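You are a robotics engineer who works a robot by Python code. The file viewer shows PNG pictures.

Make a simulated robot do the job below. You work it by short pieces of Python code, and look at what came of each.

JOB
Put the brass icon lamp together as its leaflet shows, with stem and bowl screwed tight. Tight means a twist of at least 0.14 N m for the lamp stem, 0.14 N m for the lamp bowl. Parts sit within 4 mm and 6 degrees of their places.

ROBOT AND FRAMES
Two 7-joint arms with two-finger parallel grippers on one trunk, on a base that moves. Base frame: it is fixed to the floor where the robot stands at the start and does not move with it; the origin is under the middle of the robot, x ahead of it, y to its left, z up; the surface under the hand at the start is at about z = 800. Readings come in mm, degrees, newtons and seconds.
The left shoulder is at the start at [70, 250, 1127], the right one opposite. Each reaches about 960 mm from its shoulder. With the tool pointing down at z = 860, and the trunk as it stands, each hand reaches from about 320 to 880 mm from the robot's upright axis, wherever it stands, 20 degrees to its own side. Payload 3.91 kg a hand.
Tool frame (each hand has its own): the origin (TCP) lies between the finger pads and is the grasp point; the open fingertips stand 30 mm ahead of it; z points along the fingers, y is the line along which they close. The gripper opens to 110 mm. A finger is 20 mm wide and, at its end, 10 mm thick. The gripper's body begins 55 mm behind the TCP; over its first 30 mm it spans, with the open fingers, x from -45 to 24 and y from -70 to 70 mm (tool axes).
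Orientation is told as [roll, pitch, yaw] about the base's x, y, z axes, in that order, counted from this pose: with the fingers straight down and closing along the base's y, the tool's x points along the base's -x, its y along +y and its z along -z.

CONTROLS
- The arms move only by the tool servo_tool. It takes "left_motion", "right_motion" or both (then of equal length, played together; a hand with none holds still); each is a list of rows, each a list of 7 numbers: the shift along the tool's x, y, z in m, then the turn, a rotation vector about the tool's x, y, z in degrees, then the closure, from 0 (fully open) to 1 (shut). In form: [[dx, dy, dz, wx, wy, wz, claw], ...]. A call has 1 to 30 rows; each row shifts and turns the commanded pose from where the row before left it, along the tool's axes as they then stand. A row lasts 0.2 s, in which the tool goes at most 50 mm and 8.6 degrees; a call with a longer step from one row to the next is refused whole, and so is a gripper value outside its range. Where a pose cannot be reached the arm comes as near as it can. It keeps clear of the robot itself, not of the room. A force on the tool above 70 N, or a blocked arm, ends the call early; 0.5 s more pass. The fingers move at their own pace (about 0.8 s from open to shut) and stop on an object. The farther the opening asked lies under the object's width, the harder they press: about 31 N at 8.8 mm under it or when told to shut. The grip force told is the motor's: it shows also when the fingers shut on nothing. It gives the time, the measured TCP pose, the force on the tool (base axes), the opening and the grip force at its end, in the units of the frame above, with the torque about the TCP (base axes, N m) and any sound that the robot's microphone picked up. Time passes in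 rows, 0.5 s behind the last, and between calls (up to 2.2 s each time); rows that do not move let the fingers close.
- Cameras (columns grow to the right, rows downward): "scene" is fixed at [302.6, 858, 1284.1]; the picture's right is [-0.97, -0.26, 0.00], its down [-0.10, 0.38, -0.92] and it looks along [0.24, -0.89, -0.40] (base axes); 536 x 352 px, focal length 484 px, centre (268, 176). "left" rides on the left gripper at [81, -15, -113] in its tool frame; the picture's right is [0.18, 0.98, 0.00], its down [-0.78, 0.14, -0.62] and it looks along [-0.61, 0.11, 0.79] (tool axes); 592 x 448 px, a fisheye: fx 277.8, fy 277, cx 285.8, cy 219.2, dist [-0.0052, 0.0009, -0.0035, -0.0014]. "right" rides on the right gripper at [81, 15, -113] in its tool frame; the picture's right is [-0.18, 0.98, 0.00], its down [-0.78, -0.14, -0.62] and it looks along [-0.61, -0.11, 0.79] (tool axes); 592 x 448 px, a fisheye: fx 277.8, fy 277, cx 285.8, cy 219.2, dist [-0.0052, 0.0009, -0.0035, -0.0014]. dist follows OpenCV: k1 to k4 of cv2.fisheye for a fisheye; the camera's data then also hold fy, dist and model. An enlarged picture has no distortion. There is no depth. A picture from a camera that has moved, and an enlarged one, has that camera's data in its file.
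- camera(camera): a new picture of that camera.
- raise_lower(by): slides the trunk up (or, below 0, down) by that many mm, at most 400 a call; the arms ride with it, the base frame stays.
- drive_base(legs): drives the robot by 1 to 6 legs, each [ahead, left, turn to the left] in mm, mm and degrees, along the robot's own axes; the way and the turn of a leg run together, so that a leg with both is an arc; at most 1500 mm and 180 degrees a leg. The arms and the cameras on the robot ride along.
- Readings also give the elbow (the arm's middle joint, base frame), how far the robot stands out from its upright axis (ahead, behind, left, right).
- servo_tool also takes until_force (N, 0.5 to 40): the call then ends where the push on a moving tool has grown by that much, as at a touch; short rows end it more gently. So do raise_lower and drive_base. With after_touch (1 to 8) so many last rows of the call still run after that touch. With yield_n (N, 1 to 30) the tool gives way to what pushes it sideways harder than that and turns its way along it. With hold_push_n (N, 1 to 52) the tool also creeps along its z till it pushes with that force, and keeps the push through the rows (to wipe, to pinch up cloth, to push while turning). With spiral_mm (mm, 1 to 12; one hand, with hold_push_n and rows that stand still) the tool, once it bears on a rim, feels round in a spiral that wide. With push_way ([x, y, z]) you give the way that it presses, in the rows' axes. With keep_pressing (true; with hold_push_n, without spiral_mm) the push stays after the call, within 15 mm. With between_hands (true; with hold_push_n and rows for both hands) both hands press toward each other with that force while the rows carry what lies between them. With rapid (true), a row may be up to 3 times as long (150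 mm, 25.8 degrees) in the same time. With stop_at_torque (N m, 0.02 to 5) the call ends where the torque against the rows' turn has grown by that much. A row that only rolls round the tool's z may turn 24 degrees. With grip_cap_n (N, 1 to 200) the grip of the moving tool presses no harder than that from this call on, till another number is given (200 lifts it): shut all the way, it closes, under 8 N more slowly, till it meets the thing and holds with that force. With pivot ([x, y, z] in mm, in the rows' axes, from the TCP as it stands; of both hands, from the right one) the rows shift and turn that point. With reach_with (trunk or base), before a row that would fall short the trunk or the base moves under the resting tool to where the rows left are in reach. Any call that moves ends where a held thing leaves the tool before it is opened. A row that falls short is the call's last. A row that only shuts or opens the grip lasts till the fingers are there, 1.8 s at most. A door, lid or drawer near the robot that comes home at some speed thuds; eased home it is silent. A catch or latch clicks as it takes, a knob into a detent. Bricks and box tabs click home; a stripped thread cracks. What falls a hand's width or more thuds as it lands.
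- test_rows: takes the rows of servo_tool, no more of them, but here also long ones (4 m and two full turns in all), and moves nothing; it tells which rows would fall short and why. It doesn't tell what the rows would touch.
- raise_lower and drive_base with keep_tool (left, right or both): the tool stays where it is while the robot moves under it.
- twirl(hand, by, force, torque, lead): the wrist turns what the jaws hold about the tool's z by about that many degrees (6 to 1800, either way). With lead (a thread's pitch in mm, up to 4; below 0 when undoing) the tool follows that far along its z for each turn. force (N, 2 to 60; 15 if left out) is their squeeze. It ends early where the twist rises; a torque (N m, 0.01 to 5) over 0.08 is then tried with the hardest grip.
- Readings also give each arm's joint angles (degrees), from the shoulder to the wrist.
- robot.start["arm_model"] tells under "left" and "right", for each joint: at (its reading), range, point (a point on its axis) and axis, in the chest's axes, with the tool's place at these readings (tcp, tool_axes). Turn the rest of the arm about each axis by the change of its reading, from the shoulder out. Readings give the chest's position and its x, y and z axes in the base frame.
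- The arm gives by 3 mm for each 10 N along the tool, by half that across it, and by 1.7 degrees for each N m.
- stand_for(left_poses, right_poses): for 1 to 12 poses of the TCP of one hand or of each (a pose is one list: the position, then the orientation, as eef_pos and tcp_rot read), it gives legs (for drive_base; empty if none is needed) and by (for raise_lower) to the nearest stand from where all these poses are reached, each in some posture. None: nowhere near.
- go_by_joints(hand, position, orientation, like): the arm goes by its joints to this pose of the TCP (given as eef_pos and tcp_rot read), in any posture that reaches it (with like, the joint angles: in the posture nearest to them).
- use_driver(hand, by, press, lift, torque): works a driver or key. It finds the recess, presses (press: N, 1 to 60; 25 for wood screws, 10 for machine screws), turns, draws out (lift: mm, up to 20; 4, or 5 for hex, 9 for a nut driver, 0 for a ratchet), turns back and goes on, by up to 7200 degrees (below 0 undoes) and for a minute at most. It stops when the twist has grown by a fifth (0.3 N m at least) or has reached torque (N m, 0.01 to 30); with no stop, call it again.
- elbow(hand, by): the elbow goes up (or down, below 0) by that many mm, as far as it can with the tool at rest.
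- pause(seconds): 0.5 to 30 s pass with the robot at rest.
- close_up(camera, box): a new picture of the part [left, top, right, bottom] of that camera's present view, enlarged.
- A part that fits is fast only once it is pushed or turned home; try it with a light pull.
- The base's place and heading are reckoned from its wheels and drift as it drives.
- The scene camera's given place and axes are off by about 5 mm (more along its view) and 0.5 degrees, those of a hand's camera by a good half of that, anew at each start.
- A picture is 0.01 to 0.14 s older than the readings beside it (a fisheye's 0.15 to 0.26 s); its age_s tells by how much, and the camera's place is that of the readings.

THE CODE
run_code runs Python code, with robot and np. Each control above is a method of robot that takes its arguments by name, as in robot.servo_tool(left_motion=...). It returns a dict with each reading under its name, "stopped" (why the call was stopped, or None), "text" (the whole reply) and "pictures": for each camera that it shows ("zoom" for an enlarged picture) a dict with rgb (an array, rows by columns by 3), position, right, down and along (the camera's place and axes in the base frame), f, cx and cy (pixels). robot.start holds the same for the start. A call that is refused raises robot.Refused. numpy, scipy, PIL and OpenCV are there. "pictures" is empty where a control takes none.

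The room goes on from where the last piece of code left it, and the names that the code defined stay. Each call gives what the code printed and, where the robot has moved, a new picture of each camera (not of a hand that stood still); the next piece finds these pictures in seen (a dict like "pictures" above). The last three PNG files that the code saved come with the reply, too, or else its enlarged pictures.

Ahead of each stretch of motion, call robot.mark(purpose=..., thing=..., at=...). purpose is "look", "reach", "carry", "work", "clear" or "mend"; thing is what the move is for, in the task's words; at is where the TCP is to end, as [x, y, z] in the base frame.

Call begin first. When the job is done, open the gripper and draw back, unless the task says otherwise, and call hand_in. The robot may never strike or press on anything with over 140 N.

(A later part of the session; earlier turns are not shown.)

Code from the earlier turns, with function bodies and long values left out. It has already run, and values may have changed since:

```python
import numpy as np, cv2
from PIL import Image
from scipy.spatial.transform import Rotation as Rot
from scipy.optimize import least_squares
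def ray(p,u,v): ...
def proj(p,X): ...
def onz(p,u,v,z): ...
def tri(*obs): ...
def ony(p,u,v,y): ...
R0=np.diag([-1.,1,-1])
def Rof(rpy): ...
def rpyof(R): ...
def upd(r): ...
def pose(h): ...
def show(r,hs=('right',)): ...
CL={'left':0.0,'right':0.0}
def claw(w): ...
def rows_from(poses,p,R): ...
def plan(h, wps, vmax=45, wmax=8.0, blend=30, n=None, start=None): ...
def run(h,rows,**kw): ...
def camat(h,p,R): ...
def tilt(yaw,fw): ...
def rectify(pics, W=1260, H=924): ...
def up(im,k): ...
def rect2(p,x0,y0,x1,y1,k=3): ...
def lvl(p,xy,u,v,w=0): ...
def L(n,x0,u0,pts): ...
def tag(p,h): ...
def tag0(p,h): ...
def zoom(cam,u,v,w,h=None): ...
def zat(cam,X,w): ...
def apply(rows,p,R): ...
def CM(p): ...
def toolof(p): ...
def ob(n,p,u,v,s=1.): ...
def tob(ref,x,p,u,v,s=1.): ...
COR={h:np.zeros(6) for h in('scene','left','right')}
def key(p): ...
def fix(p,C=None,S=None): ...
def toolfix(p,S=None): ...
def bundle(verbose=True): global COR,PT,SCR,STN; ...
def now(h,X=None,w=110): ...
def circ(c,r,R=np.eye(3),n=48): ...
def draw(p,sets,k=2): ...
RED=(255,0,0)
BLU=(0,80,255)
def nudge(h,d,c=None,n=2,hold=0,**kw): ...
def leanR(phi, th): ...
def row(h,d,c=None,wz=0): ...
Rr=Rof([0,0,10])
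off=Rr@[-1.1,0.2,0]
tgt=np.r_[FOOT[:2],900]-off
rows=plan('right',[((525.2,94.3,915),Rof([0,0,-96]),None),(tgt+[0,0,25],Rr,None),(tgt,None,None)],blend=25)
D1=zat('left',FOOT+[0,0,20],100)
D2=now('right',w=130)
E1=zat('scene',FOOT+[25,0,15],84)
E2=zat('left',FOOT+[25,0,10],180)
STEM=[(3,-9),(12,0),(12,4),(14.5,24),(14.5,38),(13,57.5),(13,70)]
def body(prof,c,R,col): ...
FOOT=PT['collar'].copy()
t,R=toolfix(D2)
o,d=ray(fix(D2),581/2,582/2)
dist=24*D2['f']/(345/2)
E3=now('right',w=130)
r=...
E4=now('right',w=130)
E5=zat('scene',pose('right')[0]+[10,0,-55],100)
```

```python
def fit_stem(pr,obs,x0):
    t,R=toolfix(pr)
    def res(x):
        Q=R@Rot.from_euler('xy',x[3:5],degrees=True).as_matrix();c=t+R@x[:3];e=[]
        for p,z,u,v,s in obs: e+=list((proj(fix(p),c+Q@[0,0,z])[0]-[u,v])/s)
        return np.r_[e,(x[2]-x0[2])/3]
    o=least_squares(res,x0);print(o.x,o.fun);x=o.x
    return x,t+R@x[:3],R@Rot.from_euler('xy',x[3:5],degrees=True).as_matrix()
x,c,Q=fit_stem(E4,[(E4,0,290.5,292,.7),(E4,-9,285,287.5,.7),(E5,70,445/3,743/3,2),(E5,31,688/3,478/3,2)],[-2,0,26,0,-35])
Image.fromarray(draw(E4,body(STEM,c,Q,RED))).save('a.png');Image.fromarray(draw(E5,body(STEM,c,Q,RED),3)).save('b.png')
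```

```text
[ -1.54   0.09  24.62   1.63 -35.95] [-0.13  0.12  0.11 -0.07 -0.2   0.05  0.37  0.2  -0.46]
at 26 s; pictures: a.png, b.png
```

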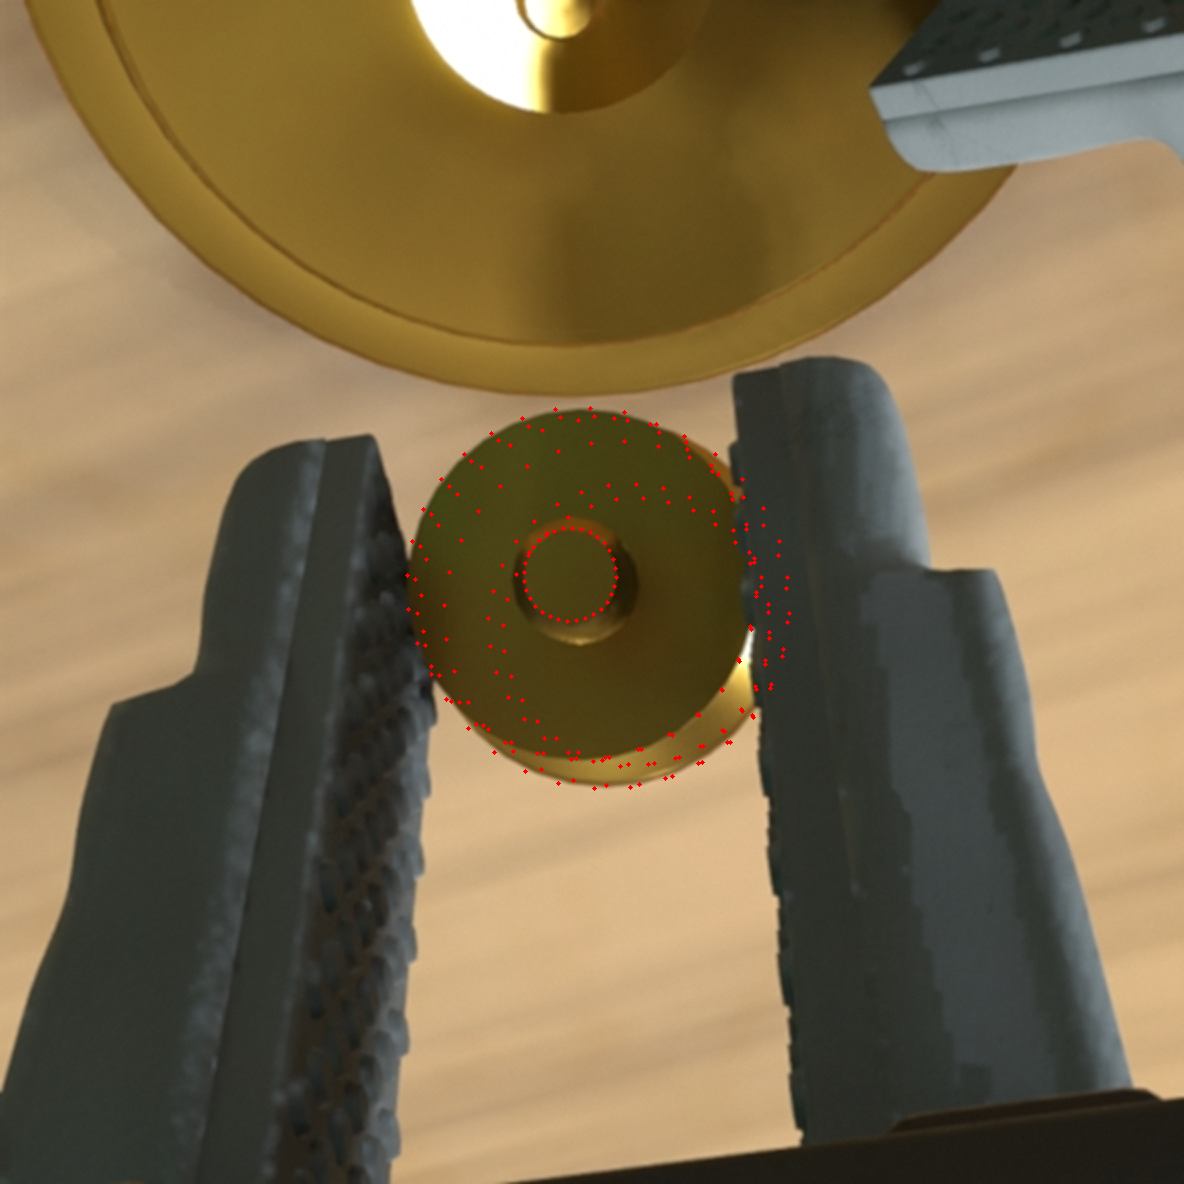

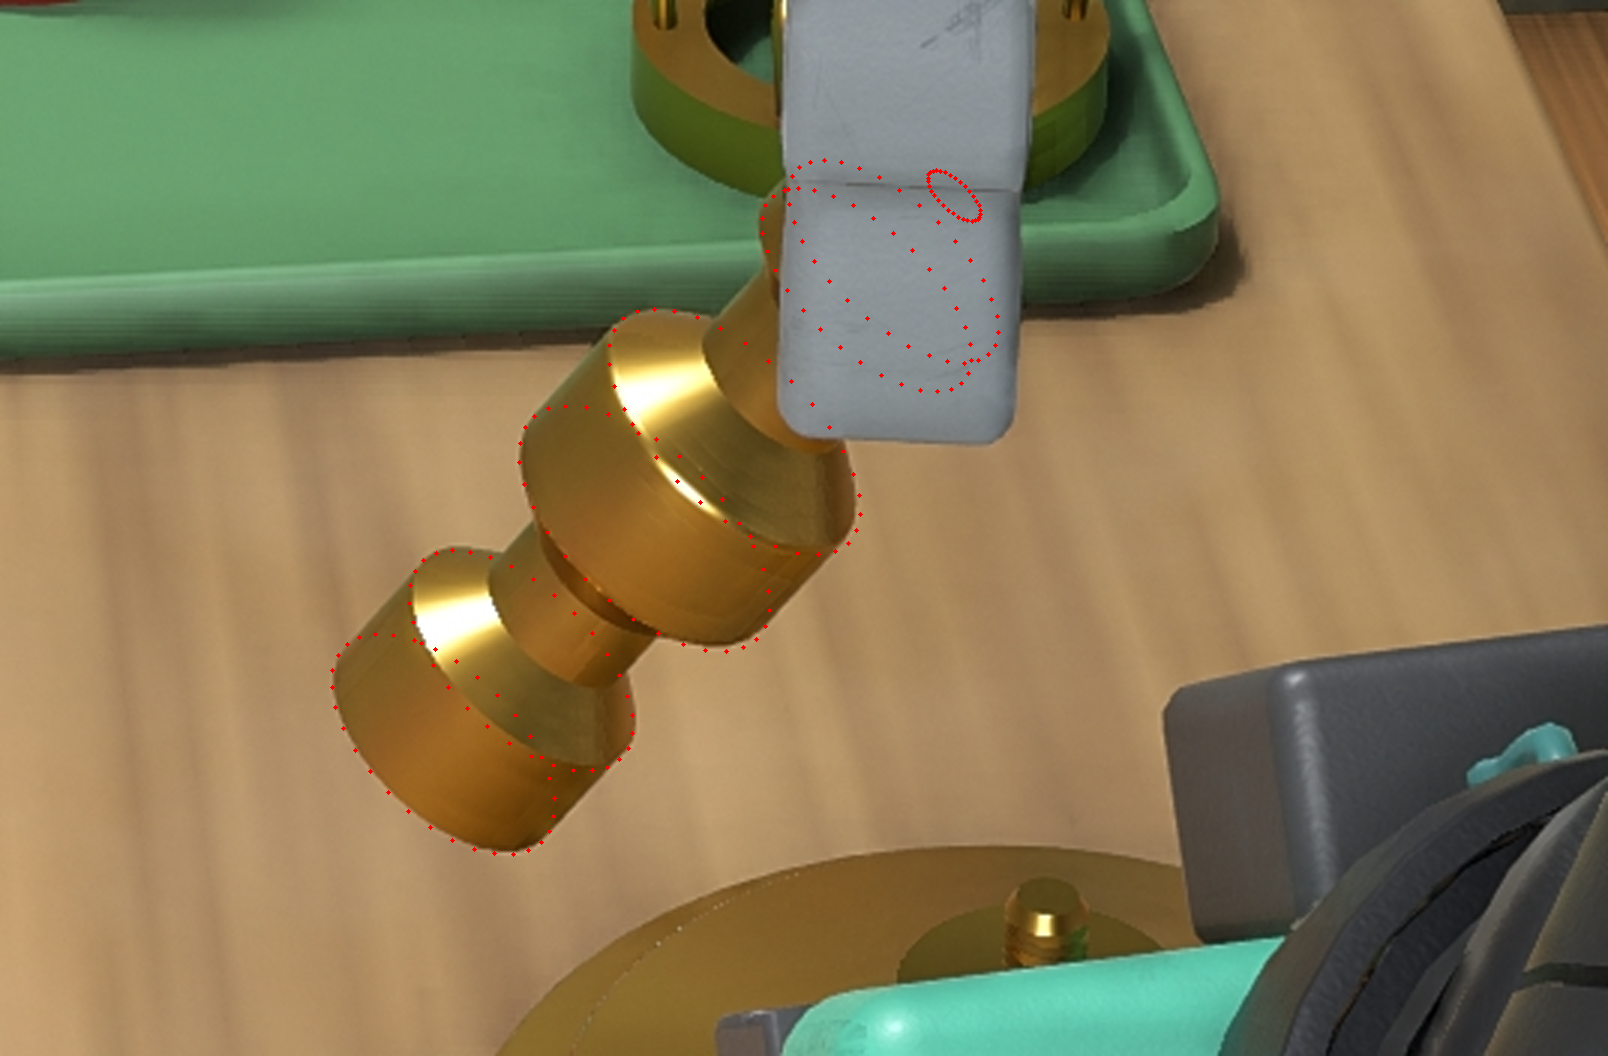

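```python
SP=np.array([495,235,800.5])
def stempose(x,bot,yaw=10):
    M=Rot.from_euler('xy',x[3:5],degrees=True).as_matrix();R=Rof([0,0,yaw])@M.T
    return np.array(bot)+[0,0,70]-R@x[:3],R
xg=x.copy();xg[3]=1.0;xg[4]=-34
p,R=stempose(xg,SP+[0,0,7])
Rm=Rof([0,0,10])@Rot.from_euler('y',27,degrees=True).as_matrix()
rows=plan('right',[(p+[-12,2,28],Rm,None),(p,R,None)],vmax=14,wmax=4,blend=20)
print(p,len(rows),robot.test_rows(right_motion=rows)['text'])
robot.mark(purpose='mend',thing='lamp stem',at=[round(float(v)) for v in p-[0,0,7]])
r=run('right',rows);show(r)
E6=now('right',w=130);E7=zat('scene',SP+[0,0,45],100)
t,R=toolof(E6);c=t+R@x[:3];Q=R@Rot.from_euler('xy',xg[3:5],degrees=True).as_matrix()
Image.fromarray(draw(E6,body(STEM,c,Q,RED))).save('a.png');Image.fromarray(draw(E7,body(STEM,c,Q,RED),3)).save('b.png')
```

```text
[507.38 236.71 898.77] 12 every row is in reach
t 29.0 stopped: None
right {'eef_pos': [507.4, 235.1, 902.3], 'tcp_rot': [0.7, 33.0, 10.0], 'contact_force': [-0.7, 0.5, -2.3], 'wrist_torque': [-0.02, -0.01, 0.03], 'gripper_width': 23.2, 'grip_force': 29.1, 'joint angles': [82.9, -23.0, -89.4, 40.8, -69.2, 105.5, -122.7], 'elbow': [430.4, -76.4, 1082.6]}
  > right joints allow a turn about the tool's z of: [290.0, -50.0]
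at 29 s; pictures: scene, right, a.png, b.png
```

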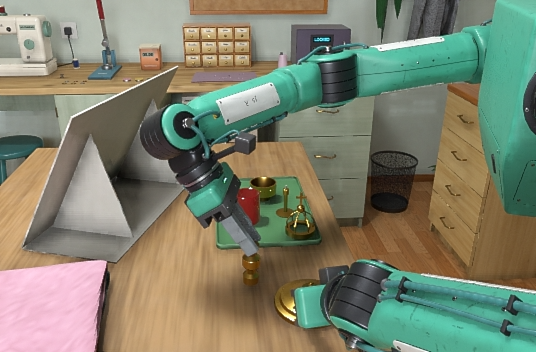

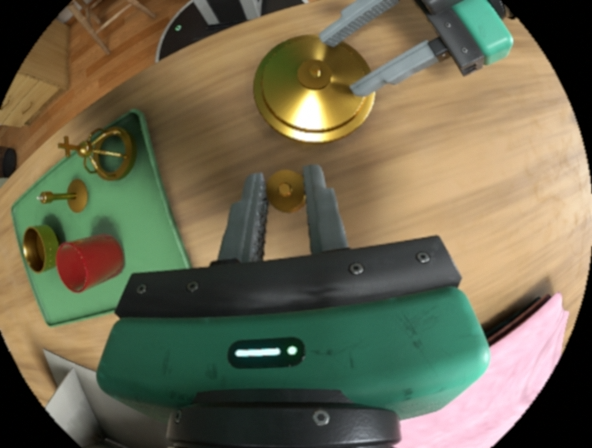

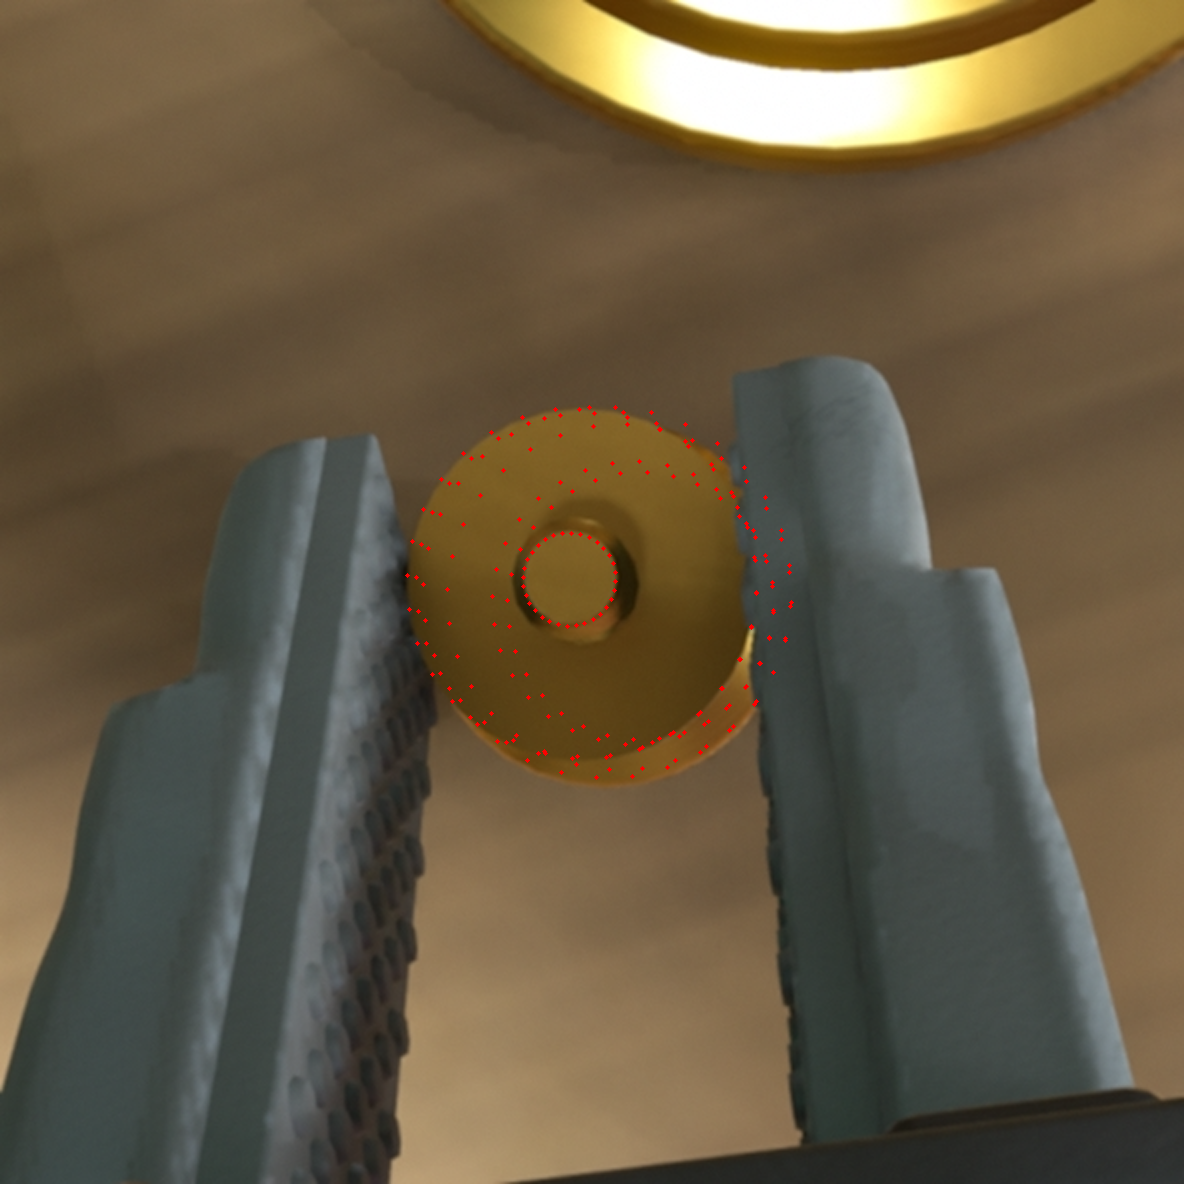

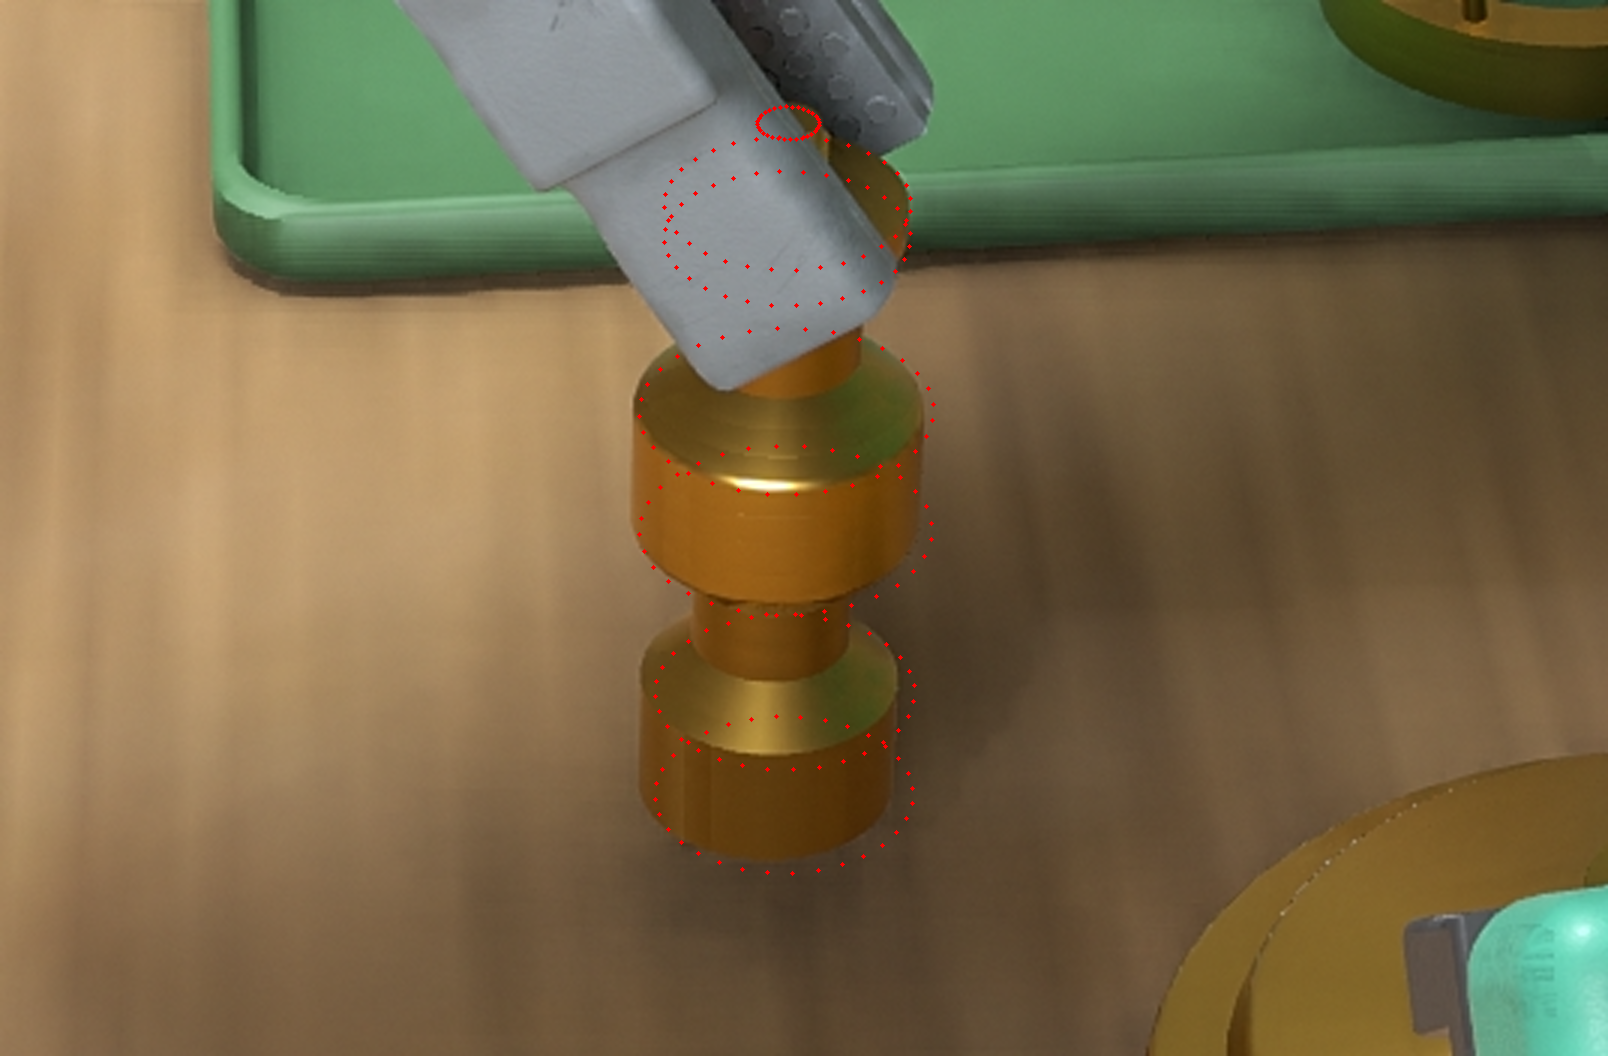

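```python
t,R=toolof(E6);c=t+R@x[:3];print(c)
xg[4]=-35.6;xg[3]=1.2
p,R2=stempose(xg,np.r_[c[:2],804.5])
rows=rows_from([((t+p)/2,Rot.from_matrix([R,R2]).mean().as_matrix(),1.),(p,R2,1.)]+[(p-[0,0,1.2*i],R2,1.) for i in range(1,8)],t,R)
r=run('right',rows,until_force=2.5);show(r)
E6=now('right',w=130);E7=zat('scene',SP+[0,0,45],100)
t,R=toolof(E6);c=t+R@x[:3];print(c)
Image.fromarray(draw(E7,body(STEM,c,R0,RED),3)).save('b.png')
```

```text
[495.52 232.94 881.04]
t 30.0 stopped: None
right {'eef_pos': [508.7, 233.3, 900.4], 'tcp_rot': [1.2, 33.6, 10.2], 'contact_force': [-0.2, -0.7, -1.8], 'wrist_torque': [0.0, 0.02, 0.01], 'gripper_width': 23.2, 'grip_force': 29.5, 'joint angles': [82.2, -23.0, -88.8, 40.3, -69.6, 105.8, -123.2], 'elbow': [428.3, -76.4, 1082.7]}
  > right hand out of reach, approached as far as the arm can: row 2 (row 2: joint 2 at its end (1 is at the shoulder); short by 3.0 mm and 1.0 degrees)
  > right joints allow a turn about the tool's z of: [290.0, -50.0]
[495.92 231.64 879.73]
at 30 s; pictures: scene, b.png
```

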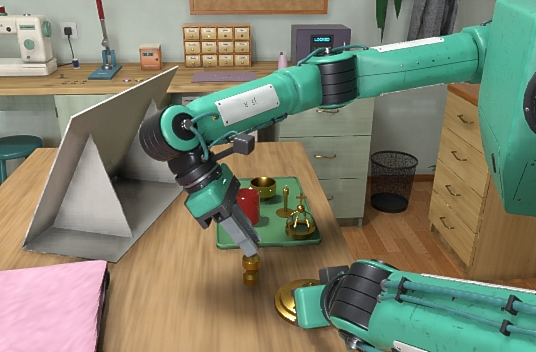

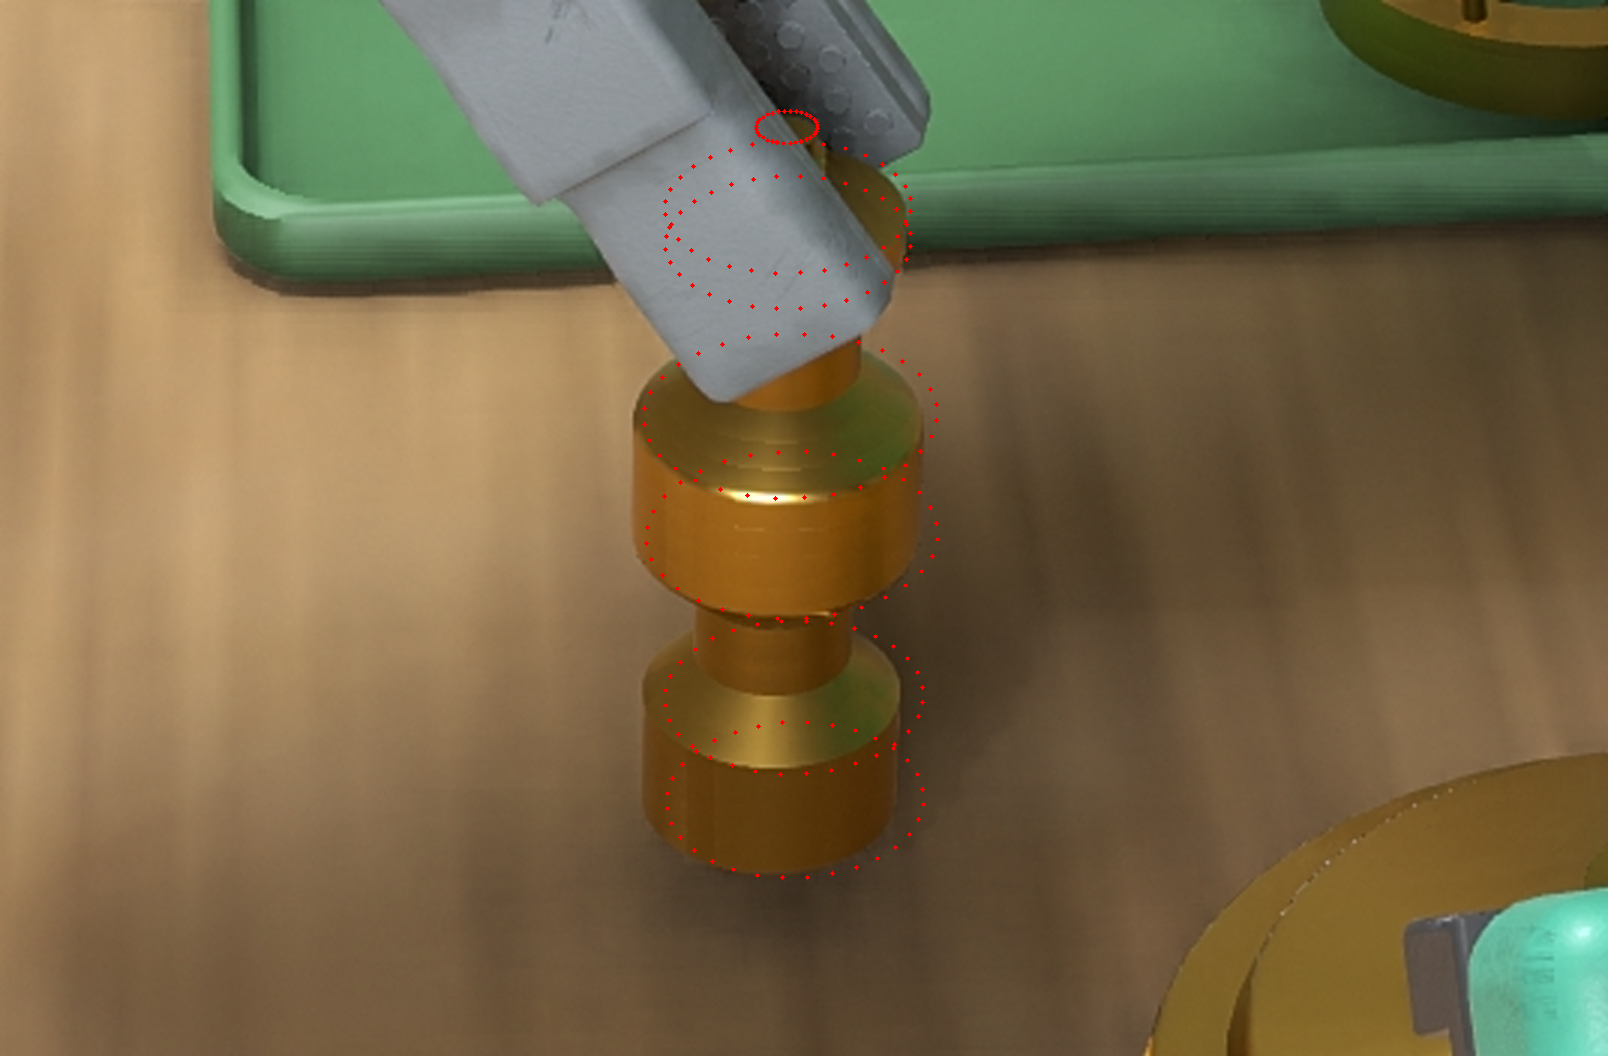

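```python
xg[4]=-34.8
SP=np.array([493,197,800.5])
p,R2=stempose(xg,SP+[0,0,7.5])
rows=plan('right',[(p,R2,None)],vmax=14,start=(t,R,1.))
tx=robot.test_rows(right_motion=rows+[row('right',[0,0,-14])])['text'];print(tx)
if tx.startswith('every'):
    r=run('right',rows);show(r)
    E6=now('right',w=130);E7=zat('scene',SP+[0,0,45],100)
    t,R=toolof(E6);c=t+R@x[:3];print(c,(R@Rot.from_euler('xy',x[3:5],degrees=True).as_matrix())[:,2])
    Image.fromarray(draw(E7,body(STEM,c,R0,RED),3)).save('b.png')
```

```text
every row is in reach
t 31.5 stopped: None
right {'eef_pos': [505.8, 197.8, 897.8], 'tcp_rot': [1.6, 34.9, 10.9], 'contact_force': [0.1, -0.3, -2.5], 'wrist_torque': [0.0, 0.04, 0.01], 'gripper_width': 23.2, 'grip_force': 29.9, 'joint angles': [81.3, -16.3, -88.3, 49.9, -68.7, 105.6, -120.5], 'elbow': [443.0, -120.0, 1072.4]}
  > right joints allow a turn about the tool's z of: [300.0, -50.0]
[492.69 196.23 877.3 ] [ 0.02 -0.   -1.  ]
at 31 s; pictures: scene, right, b.png
```

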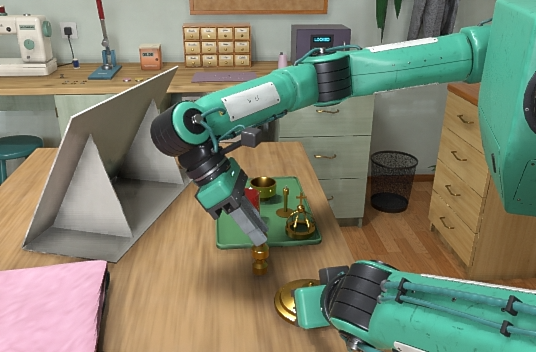

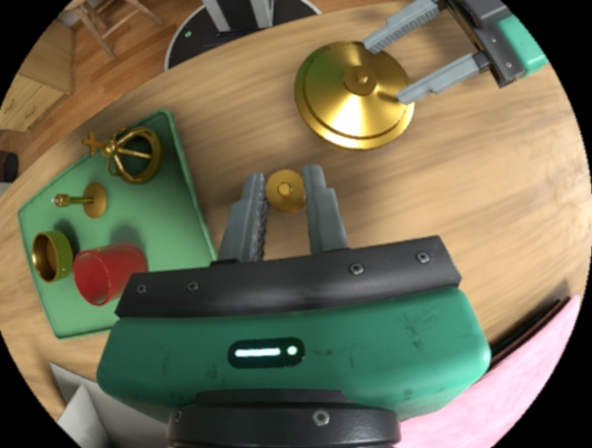

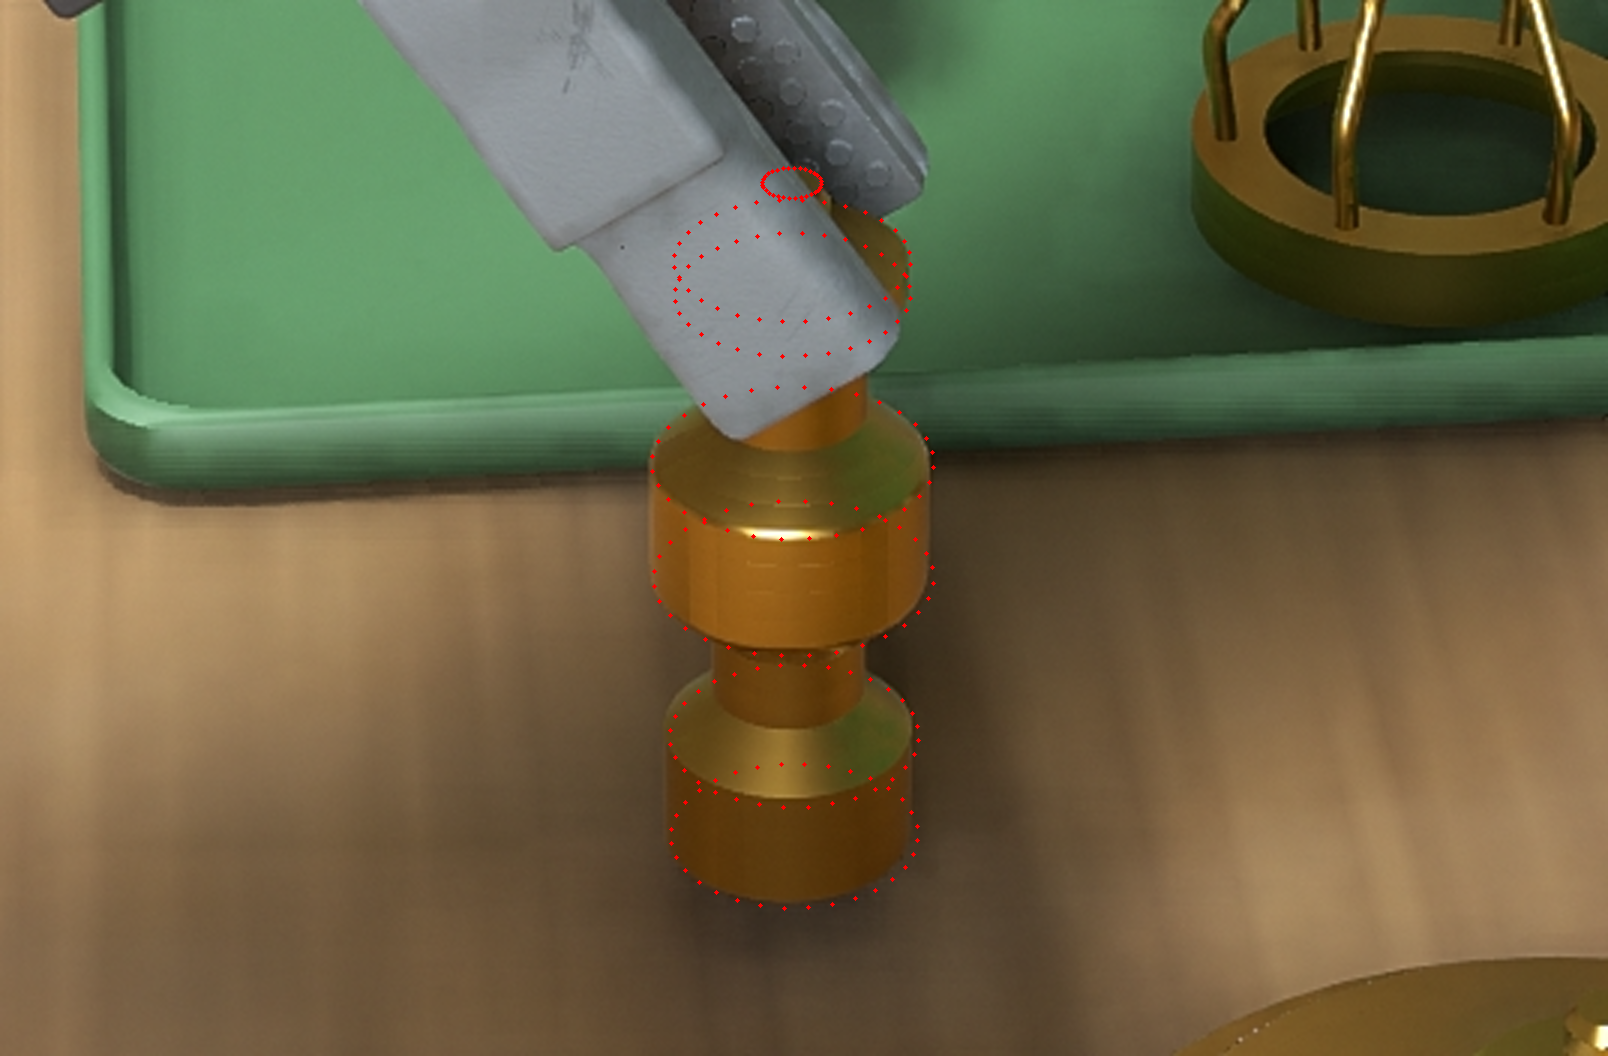

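```python
r=run('right',[row('right',[0,0,-2])]*2+[row('right',[0,0,-1.1])]*7,until_force=3);show(r)
E6=now('right',w=130);E7=zat('scene',SP+[0,0,45],100)
t,R=toolof(E6);c=t+R@x[:3];print(c)
Image.fromarray(draw(E7,body(STEM,c,R0,RED),3)).save('b.png')
```

```text
t 33.5 stopped: stopped in row 8 (right hand): the force on the tool changed by as much as was asked; the commanded pose now lies on the row's line, as far along as the tool got
right {'eef_pos': [506.5, 197.4, 890.4], 'tcp_rot': [1.7, 34.9, 10.9], 'contact_force': [0.4, 0.6, -2.1], 'wrist_torque': [0.03, 0.0, -0.03], 'gripper_width': 23.2, 'grip_force': 29.8, 'joint angles': [80.7, -16.4, -88.7, 49.4, -69.1, 105.2, -121.2], 'elbow': [443.6, -117.9, 1066.7]}
  > right joints allow a turn about the tool's z of: [300.0, -50.0]
  > stopped in row 8 (right hand): the force on the tool changed by as much as was asked; the commanded pose now lies on the row's line, as far along as the tool got
[493.5  197.74 869.57]
at 34 s; pictures: scene, right, b.png
```

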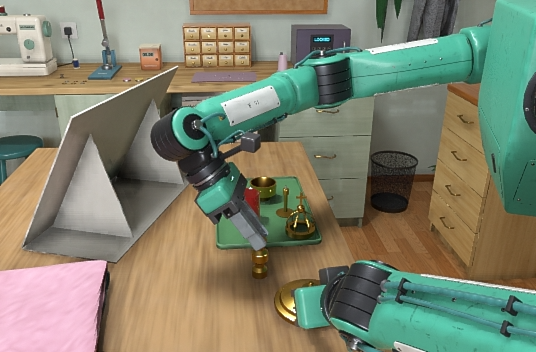

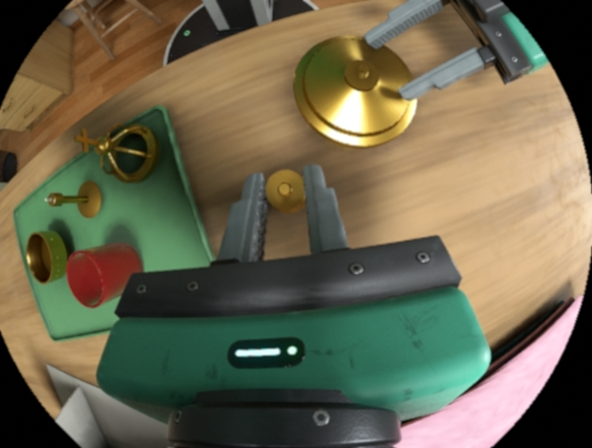

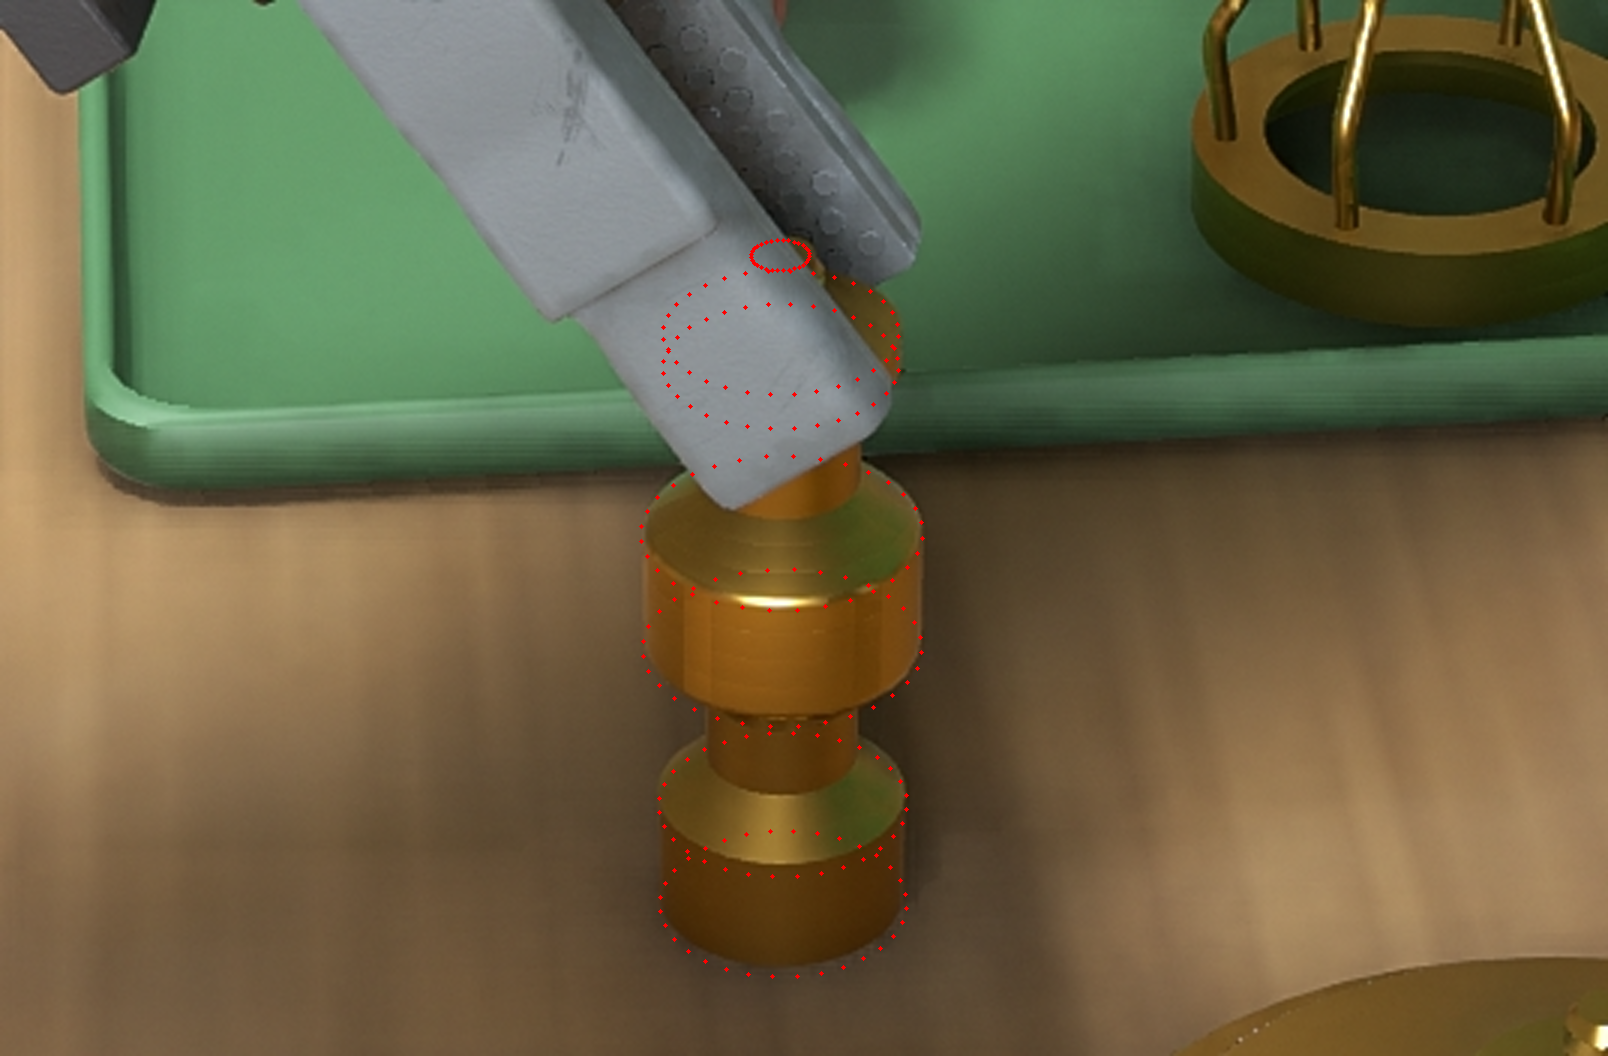

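```python
def run(h,rows,**kw):
    rows=[[*map(float,w[:6]),round(float(w[6]),4)] for w in rows]
    for i in range(0,len(rows),30):
        r=upd(robot.servo_tool(**{h+'_motion':rows[i:i+30]},**kw))
        CL[h]=rows[i:i+30][-1][6]
        if r['stopped']:break
    return r
robot.mark(purpose='mend',thing='lamp stem',at=[493,197,846])
r=run('right',[row('right',[0,0,-.7]),row('right',[0,0,0]),row('right',[0,0,0],claw(44))]);show(r)
E6=now('right',w=130);E7=zat('scene',SP+[0,0,45],100)
Image.fromarray(draw(E6,body(STEM,c,R0,RED))).save('a.png')
Image.fromarray(draw(E7,body(STEM,c,R0,RED),3)).save('b.png')
```

```text
t 34.4 stopped: None
right {'eef_pos': [506.3, 199.1, 888.4], 'tcp_rot': [1.5, 35.0, 10.9], 'contact_force': [-0.2, 0.2, -0.2], 'wrist_torque': [0.0, -0.01, 0.02], 'gripper_width': 43.9, 'grip_force': 0.1, 'joint angles': [80.7, -16.6, -88.8, 49.1, -69.2, 105.3, -121.2], 'elbow': [442.6, -112.4, 1068.6]}
  > right joints allow a turn about the tool's z of: [300.0, -50.0]
at 34 s; pictures: scene, right, a.png, b.png
```

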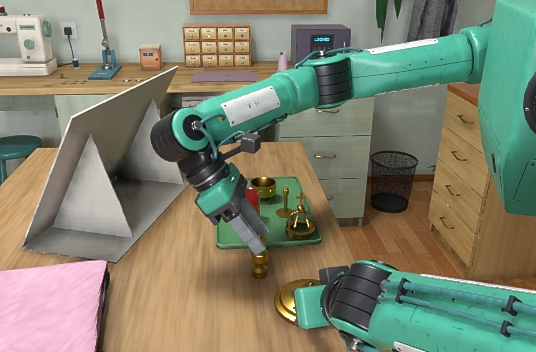

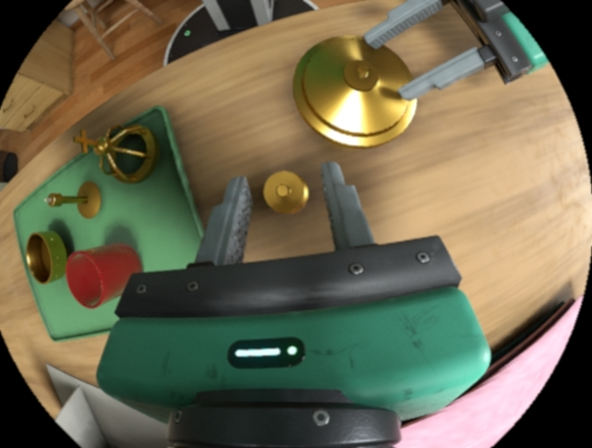

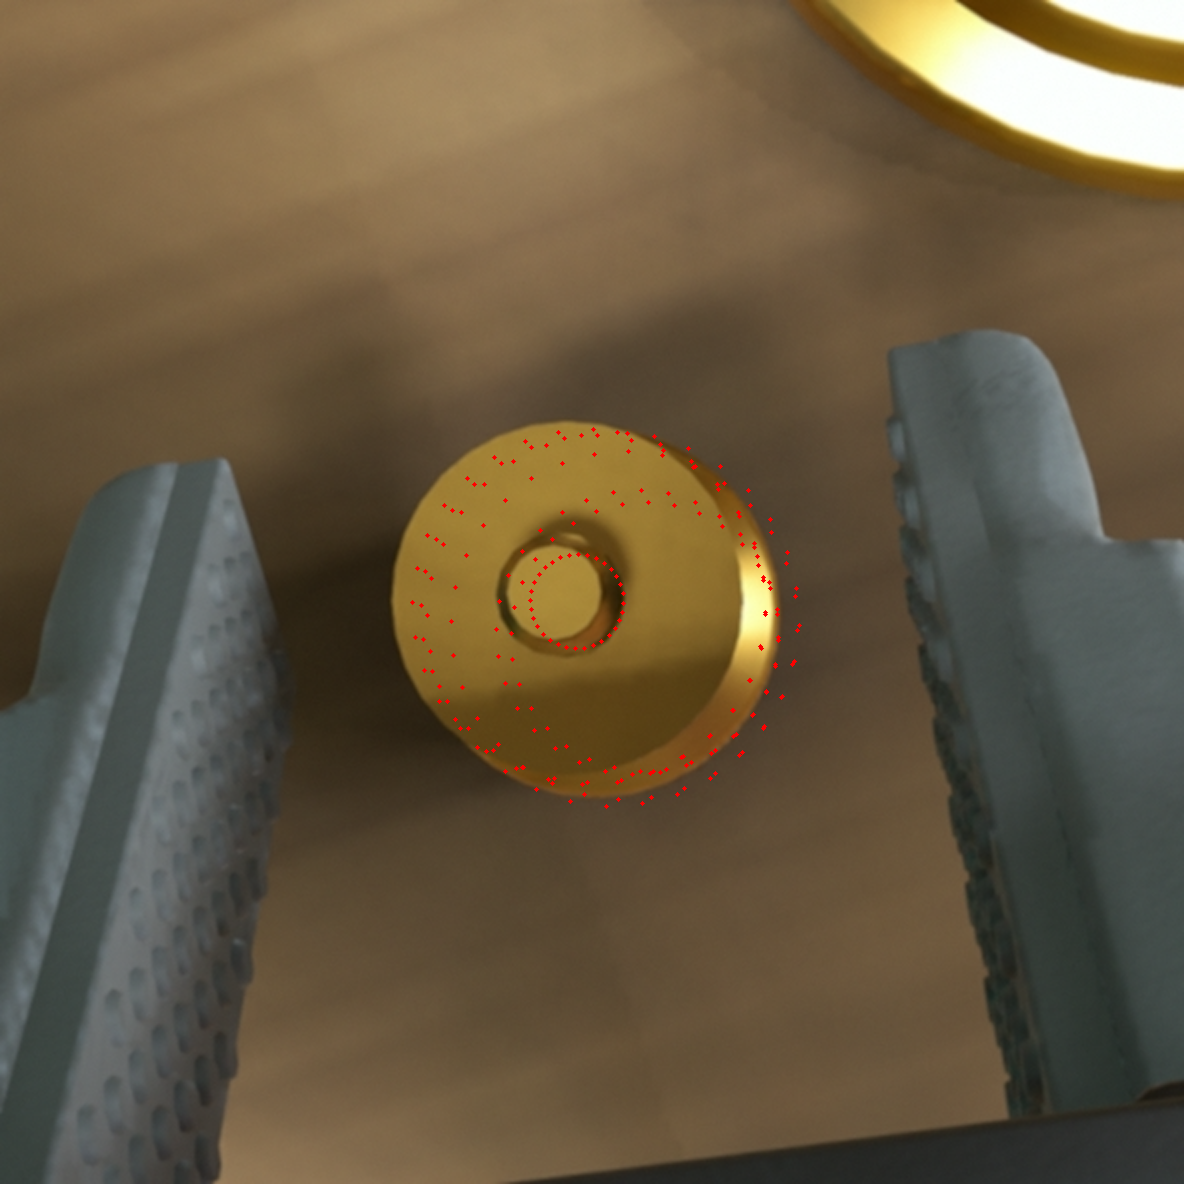

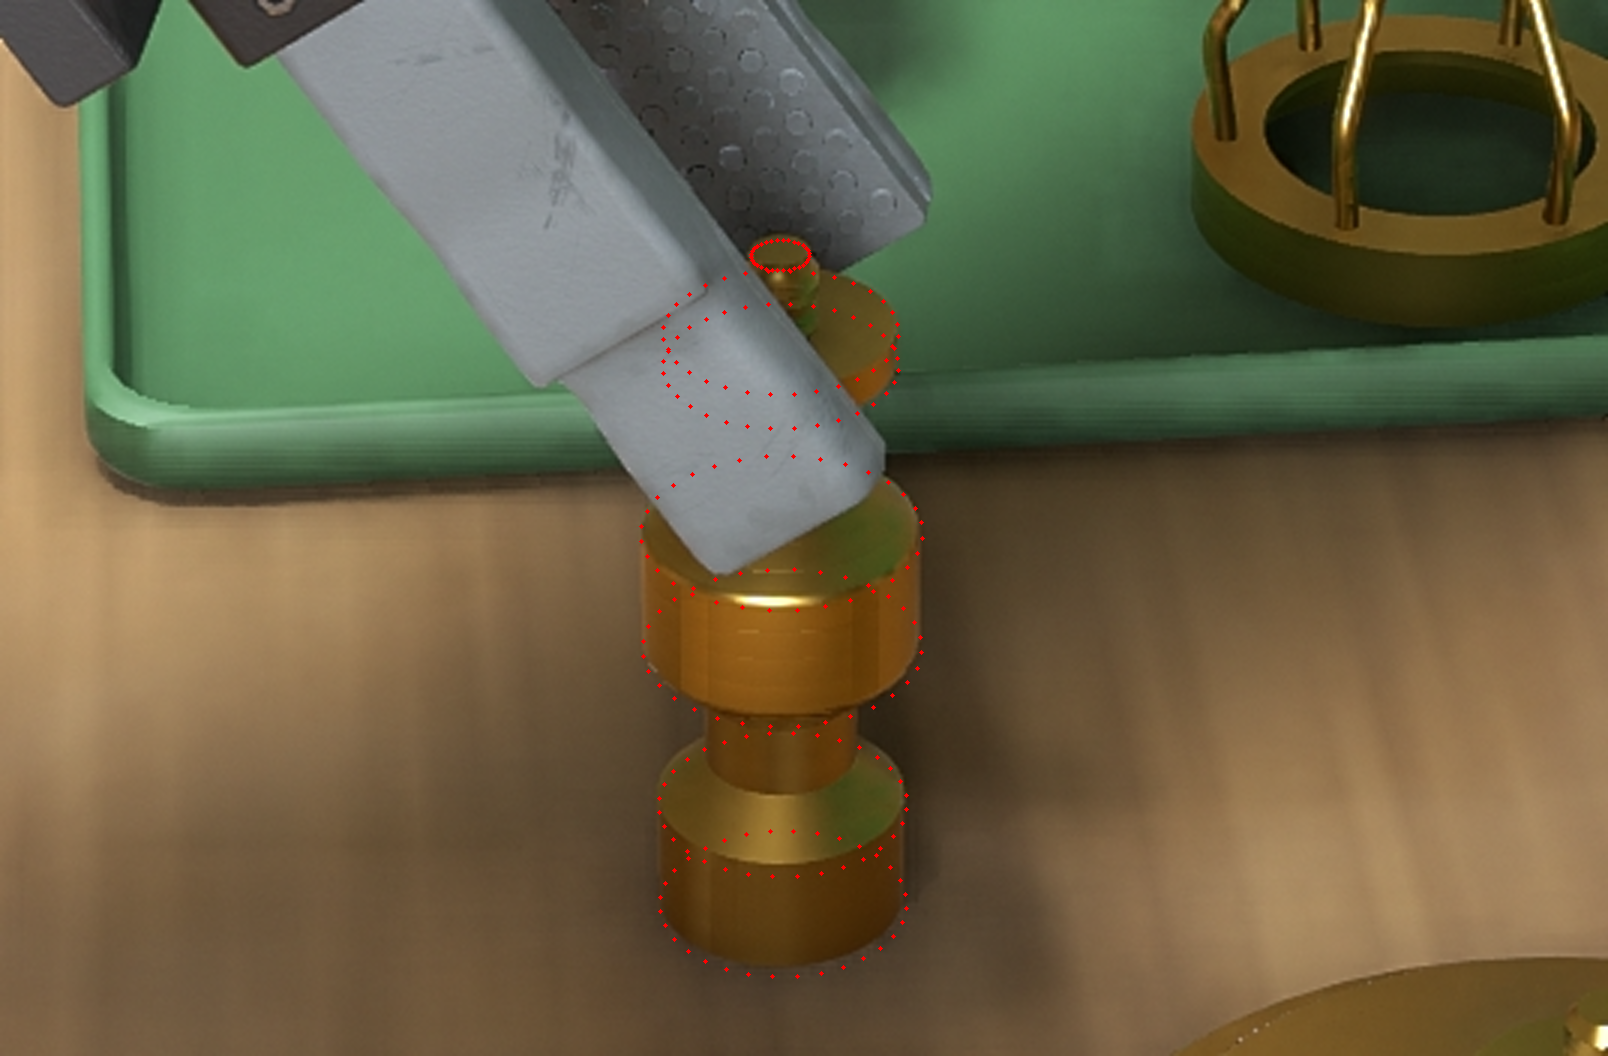

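```python
c=onz(fix(E6),567/2,597/2,870);print(c)
t,R=toolof(E6);Rr=Rof([0,0,10])
rows=plan('right',[(np.r_[c[:2],878],Rr,None),(np.r_[c[:2],846],None,None)],vmax=20,wmax=5,blend=18,start=(t,R,CL['right']))
print(len(rows),robot.test_rows(right_motion=rows)['text'])
r=run('right',rows);show(r)
B5=now('right',X=c-[0,0,15],w=130);t,R=toolof(B5);print(t,rpyof(R))
Image.fromarray(draw(B5,body(STEM,np.r_[t[:2],870],R0,RED))).save('a.png')
B6=zat('scene',c-[0,0,30],100);Image.fromarray(draw(B6,body(STEM,np.r_[t[:2],870],R0,RED),3)).save('b.png')
```

```text
[492.85 196.33 870.  ]
11 every row is in reach
t 37.0 stopped: None
right {'eef_pos': [494.7, 196.3, 844.9], 'tcp_rot': [-0.1, -0.1, 10.1], 'contact_force': [0.8, -1.0, 0.1], 'wrist_torque': [-0.03, 0.02, 0.02], 'gripper_width': 43.9, 'grip_force': 0.2, 'joint angles': [84.9, -8.6, -98.2, 79.0, -93.9, 81.8, -101.8], 'elbow': [463.6, -172.4, 1089.6]}
  > right joints allow a turn about the tool's z of: [290.0, -70.0]
[494.24 195.42 846.06] [-0.21 -0.22  9.99]
at 37 s; pictures: scene, right, a.png, b.png
```

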